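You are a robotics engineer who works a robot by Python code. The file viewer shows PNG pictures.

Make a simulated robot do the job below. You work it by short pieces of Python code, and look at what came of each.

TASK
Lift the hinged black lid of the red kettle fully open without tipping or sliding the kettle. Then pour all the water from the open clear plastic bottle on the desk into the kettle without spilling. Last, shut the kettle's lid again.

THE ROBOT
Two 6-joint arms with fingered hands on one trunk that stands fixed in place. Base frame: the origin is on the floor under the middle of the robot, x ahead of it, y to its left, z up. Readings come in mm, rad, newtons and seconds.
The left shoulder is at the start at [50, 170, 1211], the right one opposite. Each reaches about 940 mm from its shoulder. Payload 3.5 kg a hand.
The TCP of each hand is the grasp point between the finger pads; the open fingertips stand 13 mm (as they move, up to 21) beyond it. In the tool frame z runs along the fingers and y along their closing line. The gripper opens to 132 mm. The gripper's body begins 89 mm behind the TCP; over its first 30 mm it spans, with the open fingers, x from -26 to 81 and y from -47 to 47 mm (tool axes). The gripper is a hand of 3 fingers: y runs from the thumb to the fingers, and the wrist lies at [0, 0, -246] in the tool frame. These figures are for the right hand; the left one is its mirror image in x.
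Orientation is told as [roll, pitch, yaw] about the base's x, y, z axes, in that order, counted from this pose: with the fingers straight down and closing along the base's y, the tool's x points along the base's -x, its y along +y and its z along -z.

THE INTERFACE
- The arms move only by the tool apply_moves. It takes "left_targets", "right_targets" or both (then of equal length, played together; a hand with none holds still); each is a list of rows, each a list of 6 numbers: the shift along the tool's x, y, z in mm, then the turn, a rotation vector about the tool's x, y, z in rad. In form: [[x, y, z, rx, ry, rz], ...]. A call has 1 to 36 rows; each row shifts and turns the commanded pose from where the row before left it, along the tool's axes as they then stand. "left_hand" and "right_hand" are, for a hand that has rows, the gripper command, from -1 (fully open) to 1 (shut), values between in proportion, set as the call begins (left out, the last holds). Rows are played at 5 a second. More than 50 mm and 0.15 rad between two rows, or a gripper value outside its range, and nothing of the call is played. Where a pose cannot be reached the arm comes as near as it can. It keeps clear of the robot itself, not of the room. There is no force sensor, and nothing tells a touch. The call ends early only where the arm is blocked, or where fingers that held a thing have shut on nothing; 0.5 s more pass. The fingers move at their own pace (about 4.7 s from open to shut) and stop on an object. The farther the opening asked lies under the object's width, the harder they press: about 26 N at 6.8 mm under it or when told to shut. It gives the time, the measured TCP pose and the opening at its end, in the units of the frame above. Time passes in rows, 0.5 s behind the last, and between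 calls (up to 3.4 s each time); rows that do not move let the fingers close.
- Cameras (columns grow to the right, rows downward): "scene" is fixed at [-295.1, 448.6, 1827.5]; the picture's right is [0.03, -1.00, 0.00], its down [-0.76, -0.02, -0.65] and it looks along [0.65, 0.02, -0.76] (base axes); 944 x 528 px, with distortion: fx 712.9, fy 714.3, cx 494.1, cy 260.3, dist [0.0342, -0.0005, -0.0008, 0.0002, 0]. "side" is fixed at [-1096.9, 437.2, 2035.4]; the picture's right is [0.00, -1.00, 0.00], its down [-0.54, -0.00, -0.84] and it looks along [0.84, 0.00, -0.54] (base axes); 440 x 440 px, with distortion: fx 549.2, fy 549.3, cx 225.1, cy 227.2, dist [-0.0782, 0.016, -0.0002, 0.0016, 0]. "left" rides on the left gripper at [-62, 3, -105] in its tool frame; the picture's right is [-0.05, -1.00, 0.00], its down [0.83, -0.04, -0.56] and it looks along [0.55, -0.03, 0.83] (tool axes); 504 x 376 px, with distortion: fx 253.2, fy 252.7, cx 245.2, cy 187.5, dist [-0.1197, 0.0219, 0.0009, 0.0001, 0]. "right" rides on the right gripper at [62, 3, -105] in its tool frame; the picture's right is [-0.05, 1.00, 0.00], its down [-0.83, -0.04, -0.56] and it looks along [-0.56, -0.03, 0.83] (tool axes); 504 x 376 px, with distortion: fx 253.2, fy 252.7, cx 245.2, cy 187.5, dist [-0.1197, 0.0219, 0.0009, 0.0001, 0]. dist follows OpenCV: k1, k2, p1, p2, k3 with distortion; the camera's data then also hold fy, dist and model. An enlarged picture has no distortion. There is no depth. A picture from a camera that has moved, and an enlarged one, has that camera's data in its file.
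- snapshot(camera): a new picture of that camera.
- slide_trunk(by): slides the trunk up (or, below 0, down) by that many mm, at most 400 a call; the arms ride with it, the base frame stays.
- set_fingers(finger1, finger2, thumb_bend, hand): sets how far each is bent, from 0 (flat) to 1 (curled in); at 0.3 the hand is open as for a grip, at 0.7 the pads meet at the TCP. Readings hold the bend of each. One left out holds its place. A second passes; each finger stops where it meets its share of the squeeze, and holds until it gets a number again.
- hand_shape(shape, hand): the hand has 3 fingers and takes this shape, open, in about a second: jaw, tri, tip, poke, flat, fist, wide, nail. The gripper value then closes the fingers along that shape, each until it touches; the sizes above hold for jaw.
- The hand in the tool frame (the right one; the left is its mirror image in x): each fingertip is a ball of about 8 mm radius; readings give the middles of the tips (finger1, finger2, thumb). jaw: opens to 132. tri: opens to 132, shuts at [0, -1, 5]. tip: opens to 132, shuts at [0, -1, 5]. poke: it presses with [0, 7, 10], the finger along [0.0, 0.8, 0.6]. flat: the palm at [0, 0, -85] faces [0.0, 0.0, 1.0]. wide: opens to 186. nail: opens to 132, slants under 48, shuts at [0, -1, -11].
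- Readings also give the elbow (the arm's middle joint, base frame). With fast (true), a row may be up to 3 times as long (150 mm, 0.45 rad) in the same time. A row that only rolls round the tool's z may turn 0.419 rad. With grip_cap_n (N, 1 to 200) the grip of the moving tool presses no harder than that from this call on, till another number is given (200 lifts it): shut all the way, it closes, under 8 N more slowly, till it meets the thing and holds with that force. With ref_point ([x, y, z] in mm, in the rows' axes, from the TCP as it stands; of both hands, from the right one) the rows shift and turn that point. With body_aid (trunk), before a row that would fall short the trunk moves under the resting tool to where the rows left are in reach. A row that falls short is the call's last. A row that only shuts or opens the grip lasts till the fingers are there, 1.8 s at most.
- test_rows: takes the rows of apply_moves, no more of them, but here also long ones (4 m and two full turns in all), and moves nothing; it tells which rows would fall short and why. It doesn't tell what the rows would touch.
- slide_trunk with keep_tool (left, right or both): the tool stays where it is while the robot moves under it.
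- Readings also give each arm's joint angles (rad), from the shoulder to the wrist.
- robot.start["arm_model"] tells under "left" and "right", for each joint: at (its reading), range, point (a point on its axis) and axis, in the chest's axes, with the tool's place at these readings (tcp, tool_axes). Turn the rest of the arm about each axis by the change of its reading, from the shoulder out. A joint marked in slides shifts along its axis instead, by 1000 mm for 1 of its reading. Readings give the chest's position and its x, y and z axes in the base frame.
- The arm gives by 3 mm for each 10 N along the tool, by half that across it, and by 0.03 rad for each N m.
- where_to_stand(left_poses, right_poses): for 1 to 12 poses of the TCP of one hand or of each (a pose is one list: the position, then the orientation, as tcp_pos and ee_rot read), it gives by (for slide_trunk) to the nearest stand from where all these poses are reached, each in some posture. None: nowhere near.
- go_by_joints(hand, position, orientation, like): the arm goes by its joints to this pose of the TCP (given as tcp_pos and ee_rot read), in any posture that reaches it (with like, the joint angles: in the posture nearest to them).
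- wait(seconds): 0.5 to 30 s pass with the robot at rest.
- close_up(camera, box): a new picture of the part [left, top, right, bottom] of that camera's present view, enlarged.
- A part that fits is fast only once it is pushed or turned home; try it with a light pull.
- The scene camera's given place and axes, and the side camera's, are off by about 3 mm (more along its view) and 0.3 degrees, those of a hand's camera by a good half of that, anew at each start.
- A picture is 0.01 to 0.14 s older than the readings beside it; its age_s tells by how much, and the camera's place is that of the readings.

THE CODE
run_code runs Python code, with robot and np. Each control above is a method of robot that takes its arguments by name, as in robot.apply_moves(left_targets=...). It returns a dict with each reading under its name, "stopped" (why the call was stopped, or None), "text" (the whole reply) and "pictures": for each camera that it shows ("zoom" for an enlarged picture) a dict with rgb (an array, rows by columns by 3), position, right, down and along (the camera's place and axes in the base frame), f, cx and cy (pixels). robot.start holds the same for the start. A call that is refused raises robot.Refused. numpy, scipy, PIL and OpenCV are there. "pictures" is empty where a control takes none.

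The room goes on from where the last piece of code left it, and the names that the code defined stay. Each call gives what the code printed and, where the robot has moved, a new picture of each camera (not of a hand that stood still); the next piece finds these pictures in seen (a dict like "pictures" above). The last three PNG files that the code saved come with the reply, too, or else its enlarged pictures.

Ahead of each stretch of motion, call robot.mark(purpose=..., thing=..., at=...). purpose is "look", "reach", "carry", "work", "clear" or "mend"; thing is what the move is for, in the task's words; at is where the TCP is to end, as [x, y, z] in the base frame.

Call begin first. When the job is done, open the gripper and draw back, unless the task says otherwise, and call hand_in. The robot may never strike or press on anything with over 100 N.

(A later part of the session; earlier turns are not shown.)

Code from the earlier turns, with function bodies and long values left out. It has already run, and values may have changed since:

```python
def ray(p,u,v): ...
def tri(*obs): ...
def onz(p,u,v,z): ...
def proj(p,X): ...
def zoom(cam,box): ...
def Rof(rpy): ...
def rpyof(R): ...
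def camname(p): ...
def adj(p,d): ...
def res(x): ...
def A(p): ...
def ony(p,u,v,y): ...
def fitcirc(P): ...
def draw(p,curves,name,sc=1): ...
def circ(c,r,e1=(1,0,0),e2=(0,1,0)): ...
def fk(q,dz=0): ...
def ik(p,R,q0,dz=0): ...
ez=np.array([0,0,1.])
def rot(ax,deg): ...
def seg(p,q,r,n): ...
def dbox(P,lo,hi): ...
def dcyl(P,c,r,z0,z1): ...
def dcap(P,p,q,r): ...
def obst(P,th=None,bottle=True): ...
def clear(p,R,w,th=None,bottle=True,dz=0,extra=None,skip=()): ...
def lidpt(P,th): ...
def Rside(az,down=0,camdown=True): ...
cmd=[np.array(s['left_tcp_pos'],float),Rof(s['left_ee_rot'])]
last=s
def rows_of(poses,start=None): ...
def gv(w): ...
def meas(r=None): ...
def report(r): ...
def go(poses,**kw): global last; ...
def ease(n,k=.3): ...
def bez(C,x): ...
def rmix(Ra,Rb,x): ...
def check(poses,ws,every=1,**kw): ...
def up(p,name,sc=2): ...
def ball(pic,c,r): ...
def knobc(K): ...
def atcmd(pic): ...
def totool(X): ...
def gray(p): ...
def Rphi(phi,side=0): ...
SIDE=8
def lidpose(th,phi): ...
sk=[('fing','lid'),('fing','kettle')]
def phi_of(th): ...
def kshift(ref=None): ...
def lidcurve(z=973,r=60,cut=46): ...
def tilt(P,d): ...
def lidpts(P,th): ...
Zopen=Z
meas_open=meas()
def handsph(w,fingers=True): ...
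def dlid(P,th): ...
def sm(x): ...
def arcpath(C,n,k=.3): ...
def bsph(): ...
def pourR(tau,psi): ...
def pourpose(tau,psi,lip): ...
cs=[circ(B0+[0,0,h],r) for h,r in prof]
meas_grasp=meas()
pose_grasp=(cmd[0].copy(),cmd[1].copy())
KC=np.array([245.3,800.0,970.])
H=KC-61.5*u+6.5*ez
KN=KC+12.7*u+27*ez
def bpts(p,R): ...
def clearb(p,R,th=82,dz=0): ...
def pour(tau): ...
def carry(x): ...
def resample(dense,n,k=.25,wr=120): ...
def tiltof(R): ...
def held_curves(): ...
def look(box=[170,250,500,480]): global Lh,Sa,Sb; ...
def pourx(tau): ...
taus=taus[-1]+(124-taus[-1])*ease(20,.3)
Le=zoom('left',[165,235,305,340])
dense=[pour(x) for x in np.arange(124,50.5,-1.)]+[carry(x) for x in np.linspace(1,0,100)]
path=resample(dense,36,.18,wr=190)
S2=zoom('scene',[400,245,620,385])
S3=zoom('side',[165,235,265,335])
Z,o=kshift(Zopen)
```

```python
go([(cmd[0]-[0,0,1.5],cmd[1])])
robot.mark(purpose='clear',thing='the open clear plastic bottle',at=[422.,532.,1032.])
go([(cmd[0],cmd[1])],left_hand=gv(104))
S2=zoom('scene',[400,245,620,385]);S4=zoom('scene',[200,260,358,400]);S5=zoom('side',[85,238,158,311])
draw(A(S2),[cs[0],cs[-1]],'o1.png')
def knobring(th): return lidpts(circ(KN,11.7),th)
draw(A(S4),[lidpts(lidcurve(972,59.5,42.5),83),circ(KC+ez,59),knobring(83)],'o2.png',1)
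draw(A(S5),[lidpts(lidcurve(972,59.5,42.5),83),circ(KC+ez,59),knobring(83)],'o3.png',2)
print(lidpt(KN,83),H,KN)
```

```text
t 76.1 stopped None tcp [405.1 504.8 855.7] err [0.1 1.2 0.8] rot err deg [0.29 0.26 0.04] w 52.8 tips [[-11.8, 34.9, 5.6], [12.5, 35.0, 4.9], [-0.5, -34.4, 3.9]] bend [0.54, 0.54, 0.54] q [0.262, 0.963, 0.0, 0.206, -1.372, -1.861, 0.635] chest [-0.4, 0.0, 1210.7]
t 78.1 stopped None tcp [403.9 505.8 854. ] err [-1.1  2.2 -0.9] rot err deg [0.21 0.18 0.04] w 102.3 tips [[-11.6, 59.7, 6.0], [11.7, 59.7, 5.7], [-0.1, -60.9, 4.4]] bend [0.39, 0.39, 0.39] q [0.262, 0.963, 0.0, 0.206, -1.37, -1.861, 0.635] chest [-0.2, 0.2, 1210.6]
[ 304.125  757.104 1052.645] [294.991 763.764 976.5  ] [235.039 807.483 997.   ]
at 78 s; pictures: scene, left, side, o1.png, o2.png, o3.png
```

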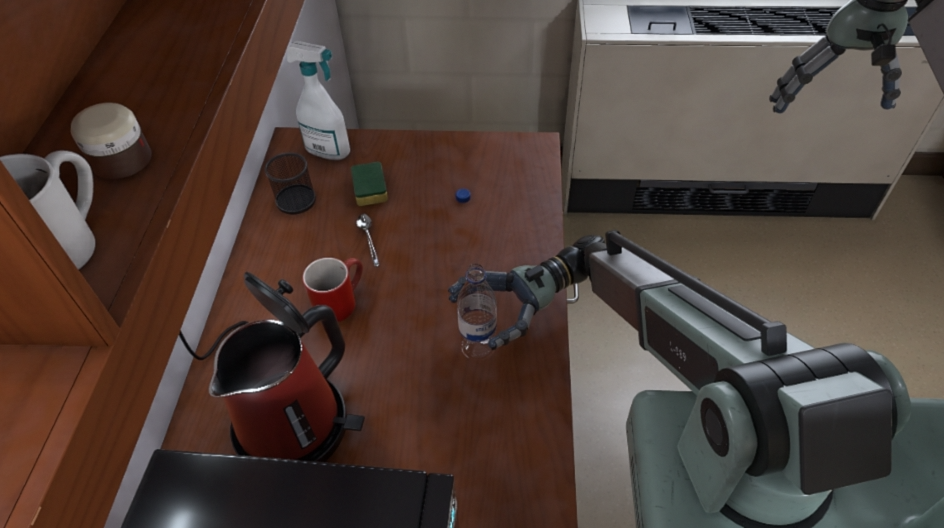

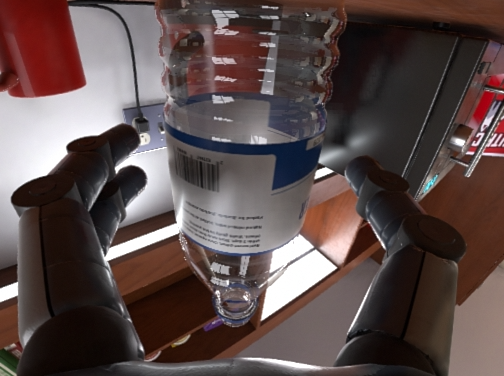

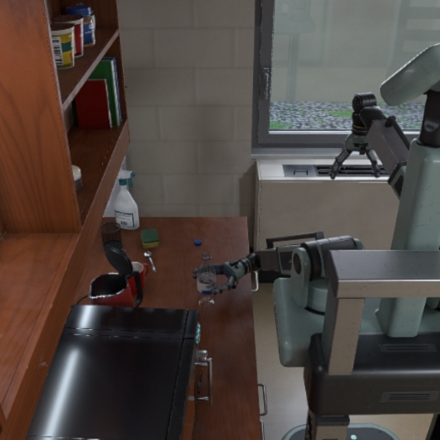

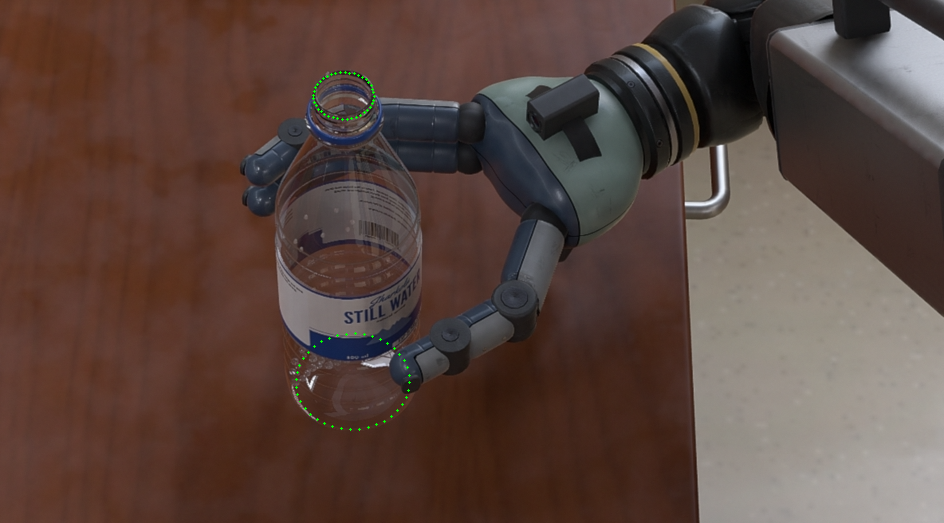

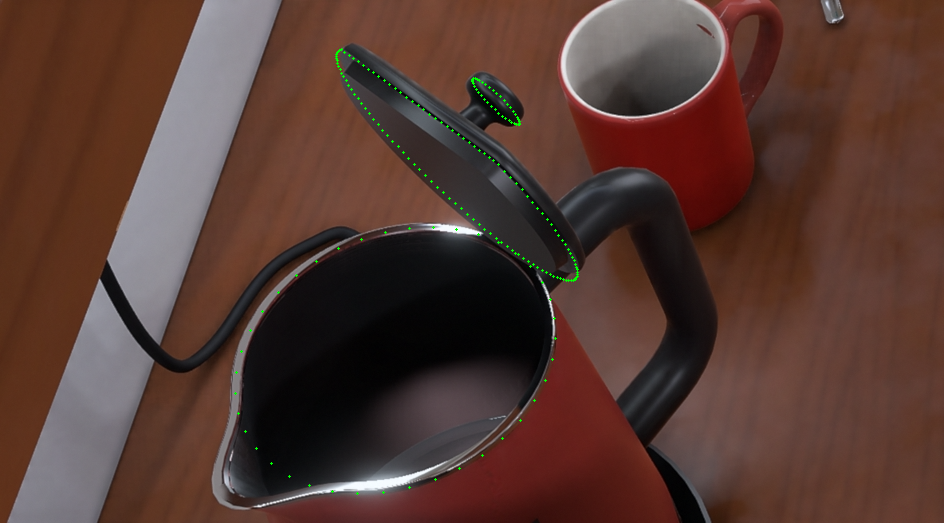

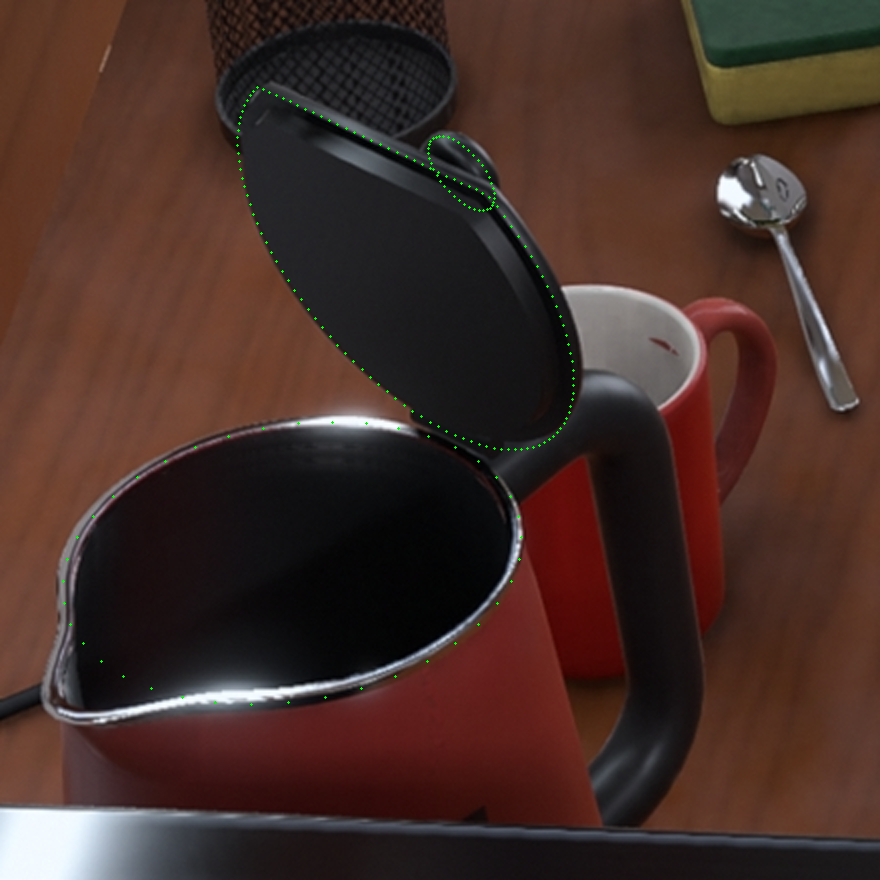

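```python
cmd[0]=cmd[0]+[0,.6,-.2]
KNo=np.array([305.3,757.1,1052.2])
Rk=Rphi(84,SIDE);off=np.array([0.2,3.0,2.2]);pk=KNo-Rk@off;print(pk,meas_open[0])
p0,Ra=cmd[0].copy(),cmd[1].copy()
C=[p0,p0+[18,-26,110],[455,480,1110],pk-100*Rk[:,2],pk]
xs=np.linspace(0,1,200);P=np.array([bez(C,x) for x in xs]);Ls=np.r_[0,np.cumsum(np.linalg.norm(np.diff(P,axis=0),axis=1))];Ls/=Ls[-1]
dense=[(p,rmix(Ra,Rk,sm((x-.25)/.7))) for p,x in zip(P,Ls)]
i=int(np.argmax(P[:,2]>1018))
p1=resample(dense[:i+1],8,.35);p2=resample(dense[i:],14,.35)
check(p1,102,2,th=84);check(p2,np.maximum(102-5.6*np.arange(2,16),32),th=84)
c=min(min(clear(*q,102,84)[0][0] for q in p1),min(clear(*q,w,84,skip=[('fing','lid')])[0][0] for q,w in zip(p2,np.maximum(102-5.6*np.arange(3,17),32))));print(c)
if c>=14:
    robot.mark(purpose='clear',thing='the open clear plastic bottle',at=[float(x) for x in p1[-1][0].round()])
    go(p1)
    robot.mark(purpose='reach',thing="the kettle's hinged black lid",at=[float(x) for x in pk.round()])
    go(p2,left_hand=gv(32))
    L2=zoom('left',[150,100,340,240]);Z,o=kshift(Zopen)
```

```text
[ 304.801  753.408 1052.185] [ 304.7  753.8 1052. ]
0 [406. 503. 862.] [ 0.25  0.98  0.    0.2  -1.36 -1.86  0.62]  [(19, 'fing', 'bottle'), (20, 'cam', 'desk'), (46, 'body', 'bottle')]
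2 [414. 495. 911.] [ 0.24  1.05  0.    0.18 -1.38 -1.89  0.55]  [(16, 'fing', 'bottle'), (56, 'body', 'bottle'), (67, 'cam', 'bottle')]
4 [421. 498. 967.] [ 0.24  1.14  0.    0.16 -1.41 -1.91  0.46]  [(24, 'fing', 'bottle'), (68, 'body', 'bottle'), (70, 'cam', 'bottle')]
6 [ 422.  517. 1012.] [ 0.28  1.22  0.    0.15 -1.44 -1.9   0.37]  [(35, 'fing', 'bottle'), (61, 'cam', 'bottle'), (67, 'body', 'bottle')]
7 [ 421.  521. 1019.] [ 0.28  1.23  0.    0.15 -1.44 -1.89  0.36]  [(40, 'fing', 'bottle'), (61, 'cam', 'bottle'), (66, 'body', 'bottle')]
0 [ 421.  524. 1022.] [ 0.29  1.24  0.    0.15 -1.44 -1.89  0.36]  [(40, 'fing', 'bottle'), (60, 'cam', 'bottle'), (65, 'body', 'bottle')]
1 [ 419.  533. 1030.] [ 0.31  1.26  0.    0.15 -1.45 -1.88  0.34]  [(47, 'fing', 'bottle'), (59, 'cam', 'bottle'), (64, 'body', 'bottle')]
2 [ 415.  547. 1041.] [ 0.34  1.28  0.    0.15 -1.45 -1.87  0.32]  [(52, 'cam', 'bottle'), (57, 'fing', 'bottle'), (63, 'body', 'bottle')]
3 [ 409.  568. 1051.] [ 0.38  1.3   0.    0.15 -1.46 -1.84  0.29]  [(43, 'cam', 'bottle'), (63, 'body', 'bottle'), (66, 'fing', 'bottle')]
4 [ 400.  591. 1058.] [ 0.43  1.32  0.    0.16 -1.46 -1.82  0.28]  [(38, 'cam', 'bottle'), (64, 'body', 'bottle'), (75, 'fing', 'bottle')]
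5 [ 390.  615. 1062.] [ 0.48  1.34  0.    0.16 -1.45 -1.79  0.26]  [(41, 'cam', 'bottle'), (68, 'body', 'bottle'), (79, 'wrist', 'bottle')]
6 [ 379.  639. 1064.] [ 0.52  1.35  0.    0.17 -1.45 -1.77  0.25]  [(50, 'cam', 'bottle'), (74, 'body', 'bottle'), (82, 'wrist', 'bottle')]
7 [ 368.  662. 1064.] [ 0.57  1.36  0.    0.17 -1.45 -1.74  0.25]  [(64, 'cam', 'bottle'), (82, 'body', 'bottle'), (87, 'fing', 'lid')]
8 [ 355.  685. 1062.] [ 0.62  1.36  0.    0.18 -1.44 -1.71  0.24]  [(62, 'fing', 'lid'), (81, 'cam', 'bottle'), (81, 'fing', 'handle')]
9 [ 341.  707. 1059.] [ 0.66  1.36  0.    0.19 -1.45 -1.68  0.24]  [(39, 'fing', 'lid'), (71, 'fing', 'handle'), (75, 'arm', 'bottle')]
10 [ 328.  727. 1056.] [ 0.7   1.36  0.    0.19 -1.45 -1.64  0.24]  [(19, 'fing', 'lid'), (67, 'fing', 'handle'), (71, 'arm', 'bottle')]
11 [ 316.  741. 1054.] [ 0.74  1.36  0.    0.19 -1.45 -1.61  0.24]  [(7, 'fing', 'lid'), (65, 'fing', 'handle'), (68, 'fing', 'kettle')]
12 [ 308.  750. 1053.] [ 0.76  1.35  0.    0.19 -1.46 -1.59  0.24]  [(3, 'fing', 'lid'), (59, 'cam', 'handle'), (63, 'fing', 'kettle')]
13 [ 305.  753. 1052.] [ 0.76  1.35  0.    0.19 -1.46 -1.58  0.24]  [(-1, 'fing', 'lid'), (56, 'cam', 'handle'), (61, 'fing', 'kettle')]
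16
t 80.2 stopped None tcp [ 421.8  520.8 1017.8] err [ 0.4 -0.6 -0.7] rot err deg [ 0.1  -0.05 -0.02] w 102.3 tips [[-11.6, 59.7, 6.0], [11.7, 59.7, 5.7], [-0.1, -60.9, 4.4]] bend [0.39, 0.39, 0.39] q [0.283, 1.23, 0.0, 0.15, -1.445, -1.894, 0.365] chest [-0.2, 0.2, 1210.6]
t 83.4 stopped None tcp [ 306.   752.  1052.6] err [ 1.2 -1.4  0.4] rot err deg [ 0.2   0.13 -0.3 ] w 31.9 tips [[-11.5, 24.1, 4.5], [11.4, 23.8, 4.9], [0.1, -25.0, 4.3]] bend [0.6, 0.6, 0.61] q [0.763, 1.353, 0.0, 0.19, -1.464, -1.581, 0.237] chest [-0.3, 0.6, 1210.6]
kettle shift mm (right,down,score) {'spout': (0.0, -0.0, 1.0), 'gauge': (0.0, 0.0, 1.0), 'switch': (0.0, -0.01, 1.0), 'handle': (0.0, 0.0, 1.0)}
at 83 s; pictures: scene, left, side, 136_zoom.png, 137_zoom.png
```

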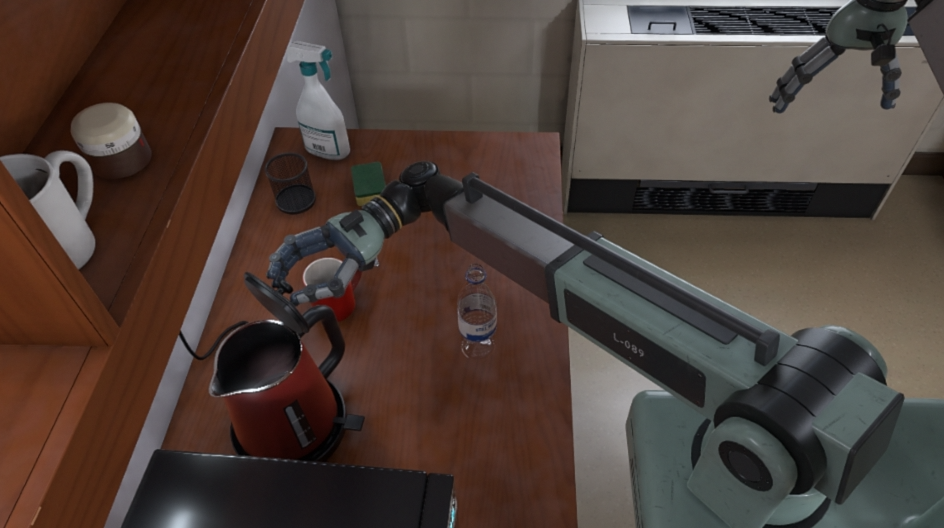

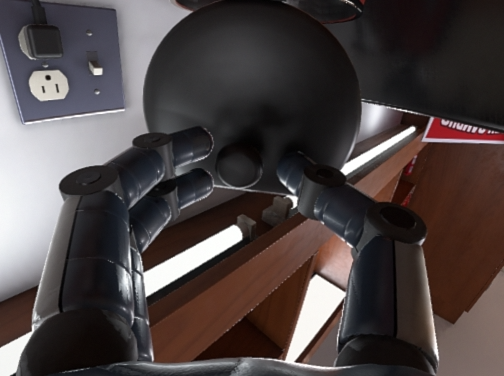

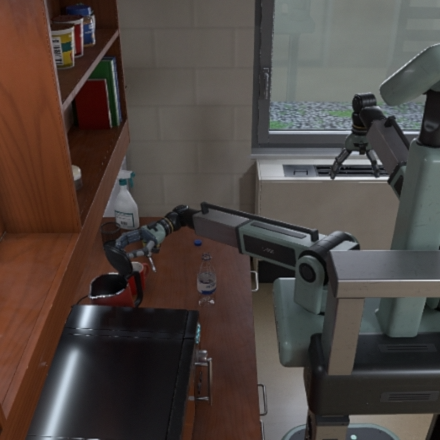

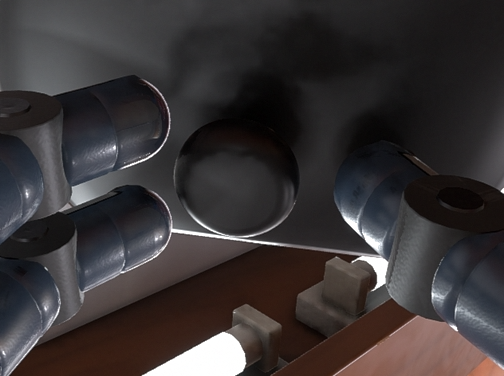

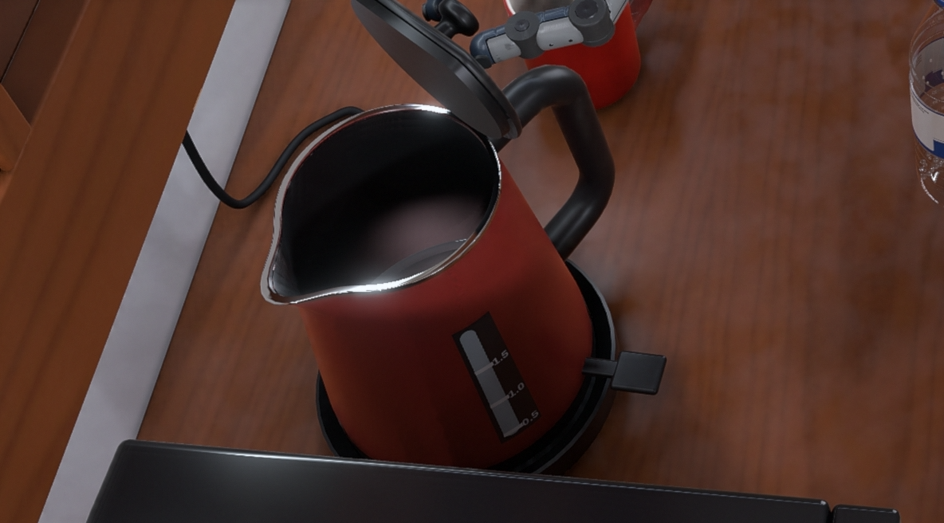

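```python
cmd[0]=cmd[0]+[.8,-.8,0]
pk=cmd[0]+cmd[1]@np.array([-.5,-.4,1.0])
go([(pk,Rk)]*3,left_hand=1,grip_cap_n=9)
L1=zoom('left',[150,100,340,240])
G=KN.copy();off=Rk.T@(lidpt(KN,84)-pk);print(off)
def phi_c(th): return 20.5+th*(84-20.5)/84
ths=84-81*ease(19,.28)
path=[lidpose(x,phi_c(x)) for x in ths]
print([clear(*q,15,x,skip=sk)[0] for q,x in zip(path,ths)][::3])
if last['left_width']>10:
    robot.mark(purpose='work',thing="shut the kettle's lid",at=[float(x) for x in lidpose(0,20.5)[0].round()])
    go(path)
    L2=zoom('left',[150,100,340,240]);Z,o=kshift(Zopen);S3=zoom('side',[90,250,163,323])
```

```text
t 85.5 stopped None tcp [ 305.2  754.8 1053.3] err [0.5 1.8 1.7] rot err deg [ 0.14  0.04 -0.36] w 15.2 tips [[-12.3, 17.0, 5.9], [12.1, 14.3, 5.3], [-0.5, -14.3, 3.7]] bend [0.65, 0.66, 0.66] q [0.764, 1.353, 0.0, 0.19, -1.464, -1.578, 0.237] chest [-0.2, 0.7, 1210.6]
[1.013 2.792 1.835]
[(56, 'cam', 'handle'), (60, 'cam', 'handle'), (61, 'fing', 'handle'), (59, 'fing', 'handle'), (55, 'body', 'shelf'), (39, 'wrist', 'shelf'), (30, 'wrist', 'shelf')]
t 90.0 stopped None tcp [ 236.7  805.2 1003.4] err [1.3 1.7 1.6] rot err deg [ 0.05 -0.42  0.06] w 13.6 tips [[-12.3, 15.8, 3.9], [12.1, 14.3, 5.3], [-0.5, -14.3, 3.7]] bend [0.65, 0.66, 0.66] q [1.159, 1.602, 0.0, 0.18, -0.354, -1.375, -0.216] chest [-0.5, 0.8, 1210.6]
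kettle shift mm (right,down,score) {'spout': (-0.04, -0.06, 0.89), 'gauge': (0.06, 0.18, 0.95), 'switch': (0.07, 0.21, 0.99), 'handle': (0.41, -0.17, 1.0)}
at 90 s; pictures: scene, left, side, 142_zoom.png, 143_zoom.png, 144_zoom.png
```

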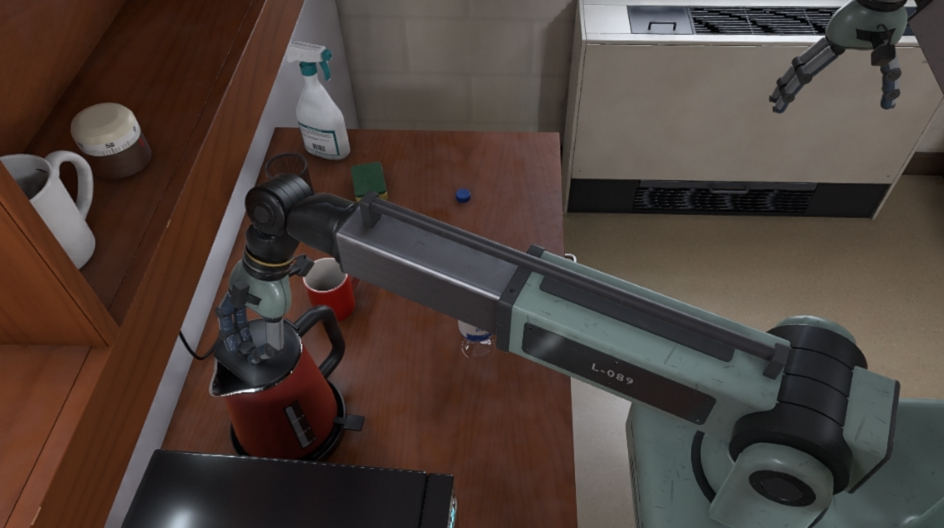

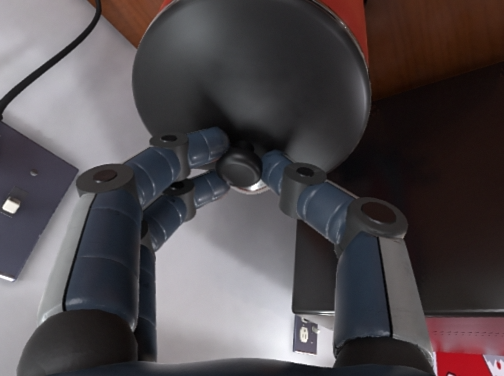

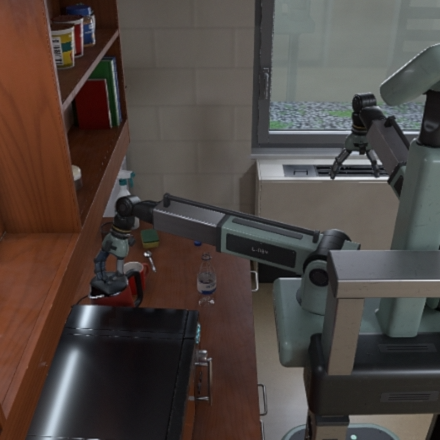

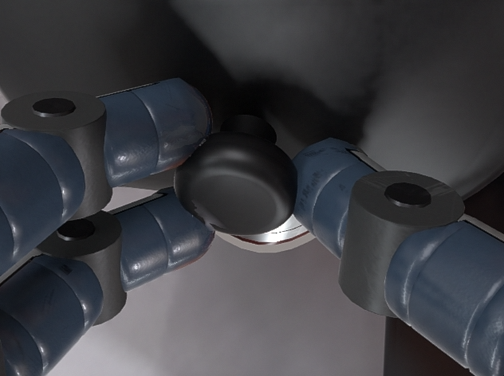

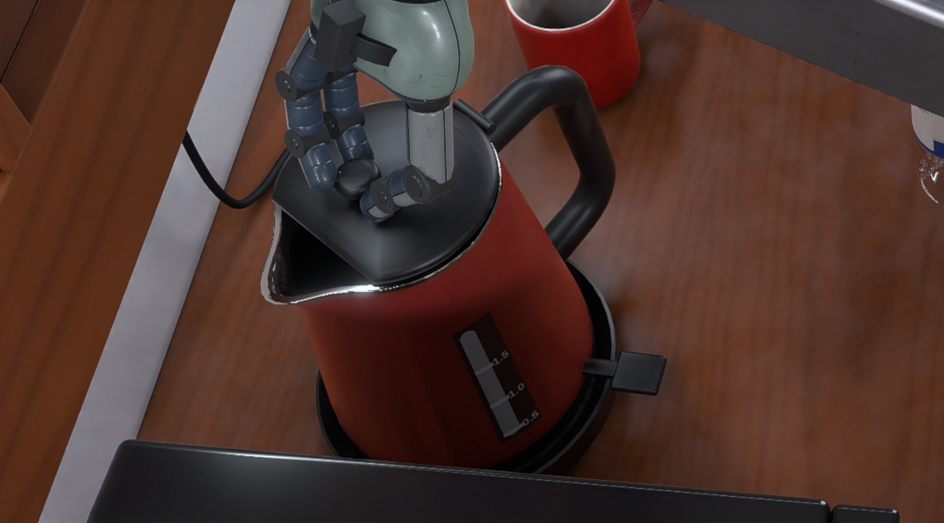

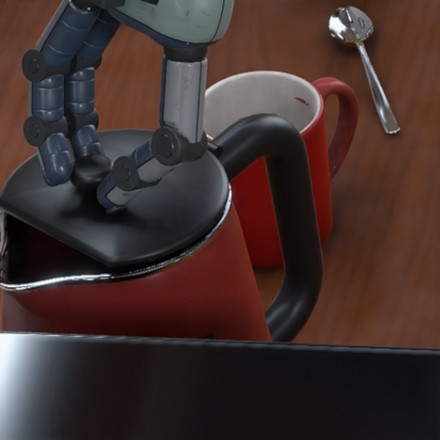

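```python
go([lidpose(x,ph) for x,ph in((1.2,22),(-.8,21.3),(-2,21),(-2.4,21))])
Z,o=kshift(Zopen);S3=zoom('side',[80,245,153,318]);S2=zoom('scene',[200,300,358,410])
```

```text
t 91.1 stopped None tcp [233.  804.4 999.7] err [-0.8 -0.3  4.9] rot err deg [ 0.34 -0.57 -0.06] w 14.7 tips [[-12.3, 15.8, 3.9], [12.1, 14.3, 5.3], [-0.5, -14.3, 3.7]] bend [0.65, 0.66, 0.66] q [1.173, 1.599, 0.0, 0.18, -0.319, -1.367, -0.23] chest [-0.6, 0.2, 1210.7]
kettle shift mm (right,down,score) {'spout': (-0.02, 0.02, 0.88), 'gauge': (0.09, 0.2, 0.95), 'switch': (0.09, 0.23, 0.99), 'handle': (0.42, -0.14, 1.0)}
at 91 s; pictures: scene, left, side, 147_zoom.png, 148_zoom.png, 149_zoom.png
```

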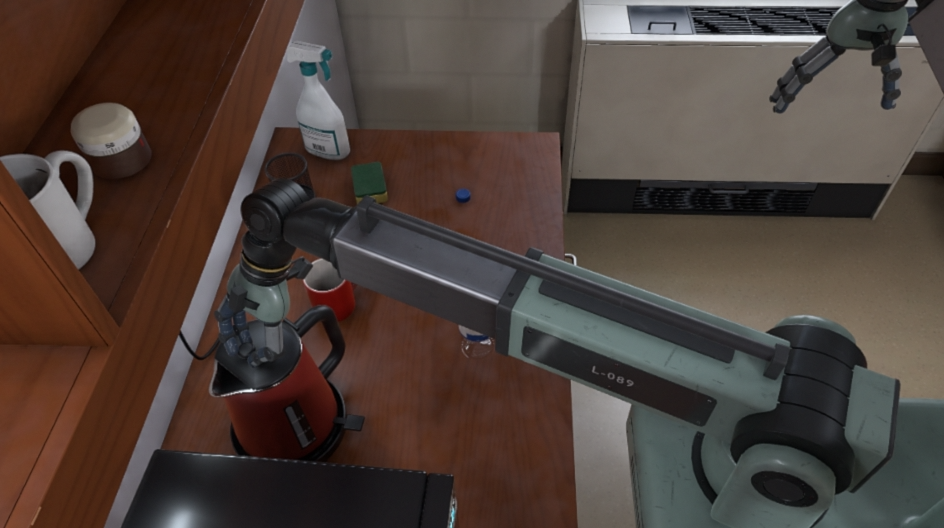

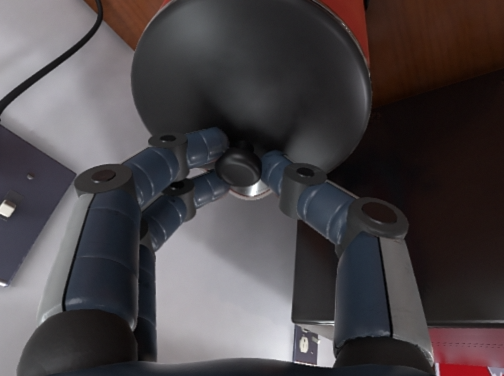

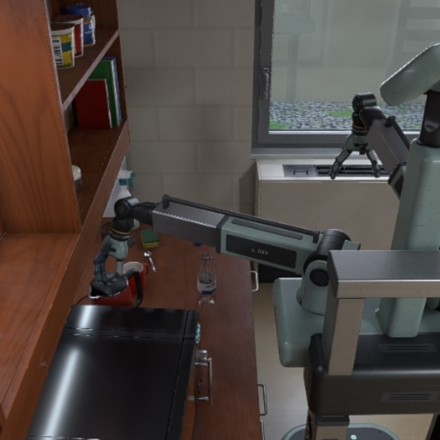

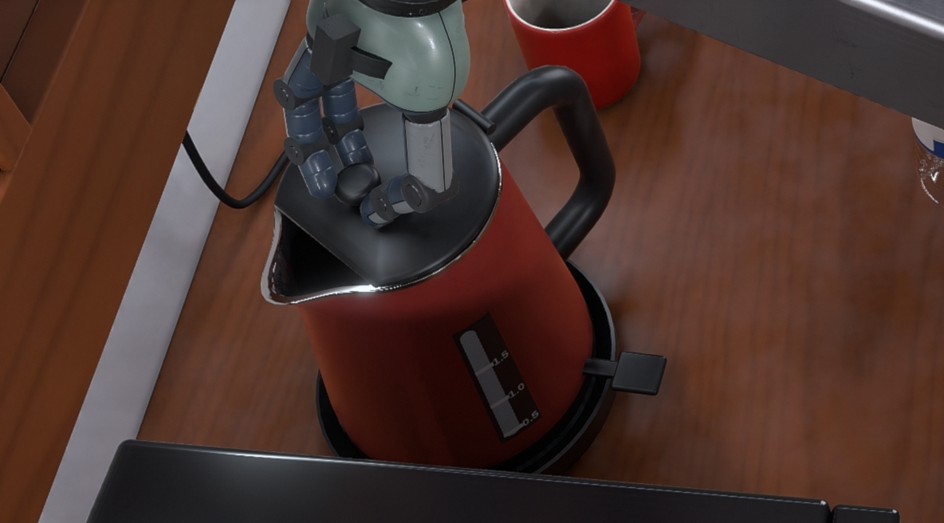

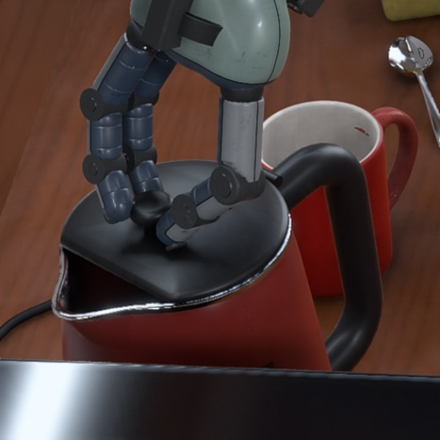

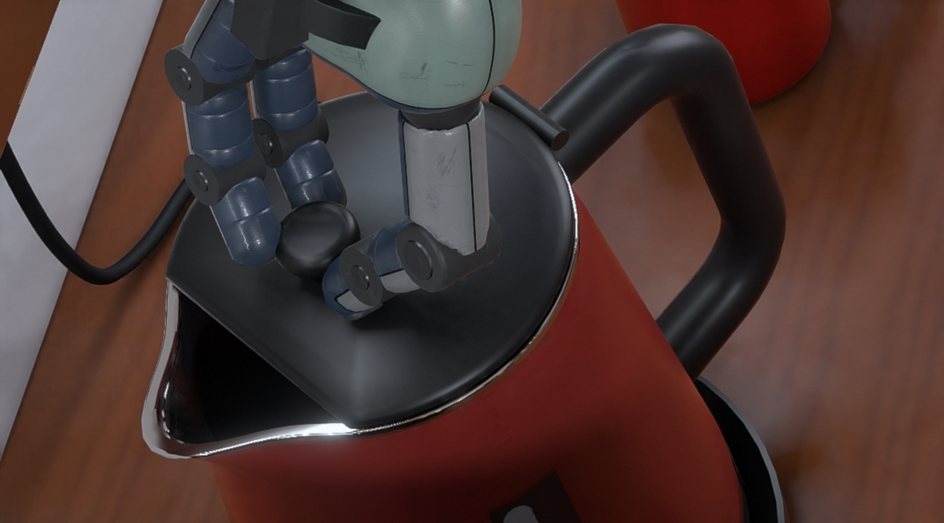

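```python
pe=np.array([315.,665.,1115.])
p0=cmd[0]+[0,0,4.0];Ra=cmd[1].copy()
PP,e=arcpath([p0,p0+[10,-14,45],pe-[35,-65,20],pe],13,.35)
path=[(p,Ra) for p in PP]
ws=np.minimum(34+5.6*np.arange(3,16),132)
c=[clear(*q,w,0,skip=sk)[0] for q,w in zip(path,ws)];print(c)
if min(c)[0]>15:
    robot.mark(purpose='clear',thing="the kettle's hinged black lid",at=[float(x) for x in pe])
    go([(p0,Ra)]*3,left_hand=gv(34))
    if last['left_width']>28:
        go(path,left_hand=-1,grip_cap_n=200)
    Z,o=kshift();S3=zoom('side',[75,245,165,335]);S2=zoom('scene',[140,30,600,480])
```

```text
[(26, 'wrist', 'shelf'), (27, 'wrist', 'shelf'), (29, 'wrist', 'shelf'), (31, 'body', 'shelf'), (33, 'body', 'shelf'), (41, 'body', 'shelf'), (47, 'fing', 'shelf'), (51, 'fing', 'shelf'), (57, 'fing', 'shelf'), (67, 'fing', 'shelf'), (76, 'fing', 'shelf'), (81, 'fing', 'shelf'), (82, 'fing', 'shelf')]
t 92.4 stopped None tcp [233.3 806.4 999.6] err [-0.5  1.7  0.8] rot err deg [ 0.32 -0.05  0.01] w 35.9 tips [[-12.0, 24.7, 5.3], [11.8, 25.1, 5.4], [0.0, -26.9, 3.6]] bend [0.6, 0.6, 0.59] q [1.173, 1.6, 0.0, 0.182, -0.325, -1.374, -0.23] chest [-0.5, 0.7, 1210.6]
t 95.3 stopped None tcp [ 313.1  665.1 1115.2] err [-1.9  0.1  0.2] rot err deg [ 0.36 -0.09 -0.01] w 130.9 tips [[-12.1, 73.3, 5.7], [12.1, 73.3, 5.1], [0.0, -75.6, 4.4]] bend [0.3, 0.3, 0.3] q [0.922, 1.822, 0.0, 0.115, -0.368, -1.667, -0.072] chest [-0.4, 0.5, 1210.6]
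kettle shift mm (right,down,score) {'spout': (-0.78, -1.42, 0.98), 'gauge': (-1.3, 0.09, 0.99), 'switch': (-0.21, 0.87, 0.98), 'handle': (1.23, 0.2, 1.0)}
at 95 s; pictures: scene, left, side, 153_zoom.png, 154_zoom.png, 155_zoom.png
```

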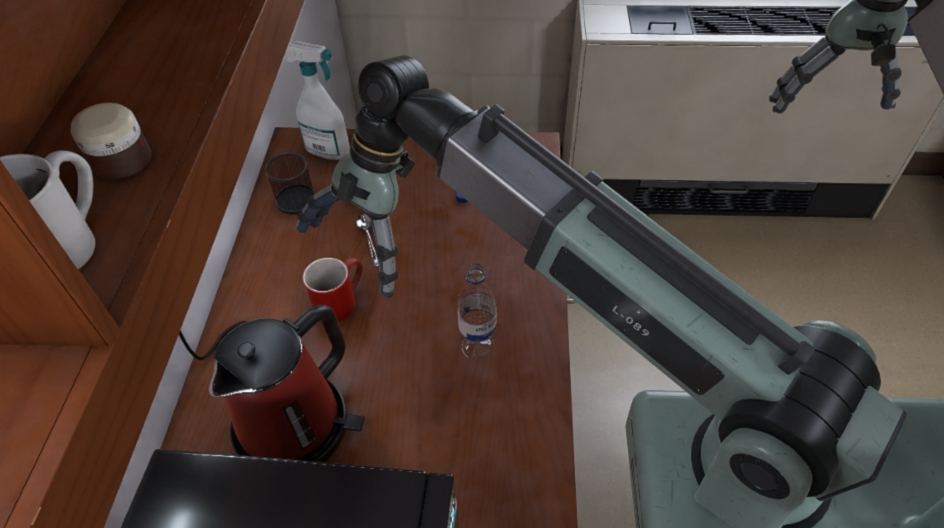

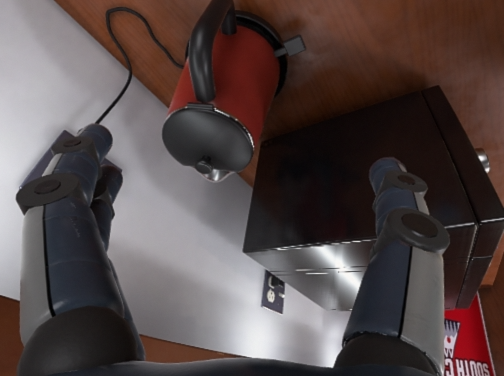

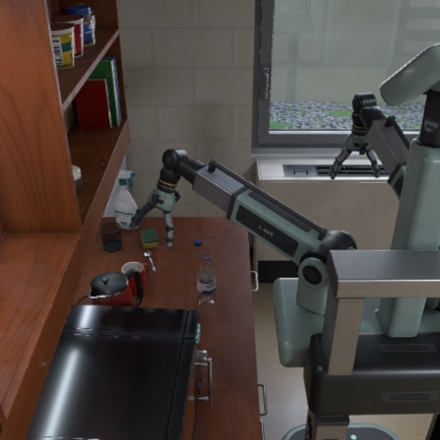

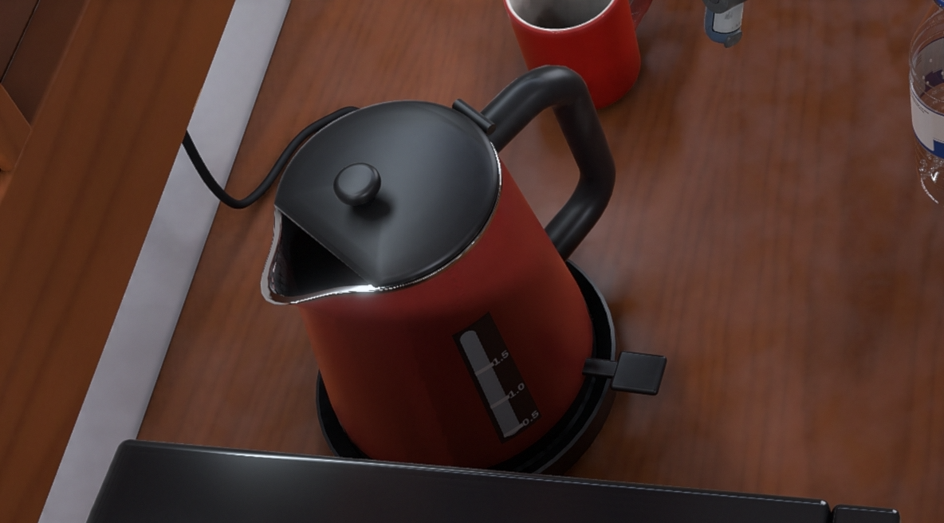

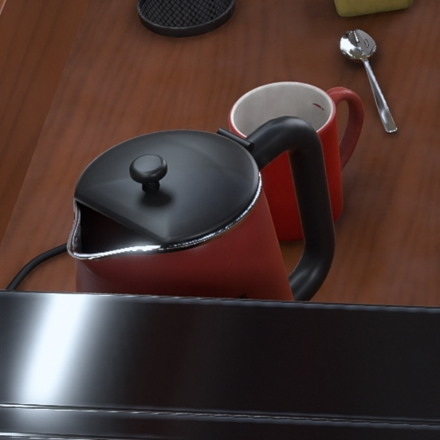

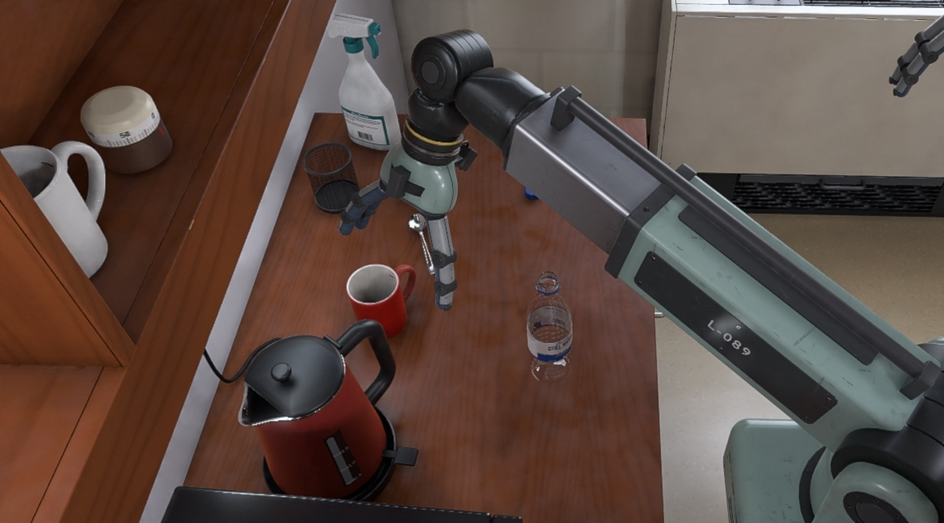

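Request:
hand_in()

```text
Handed in.
```

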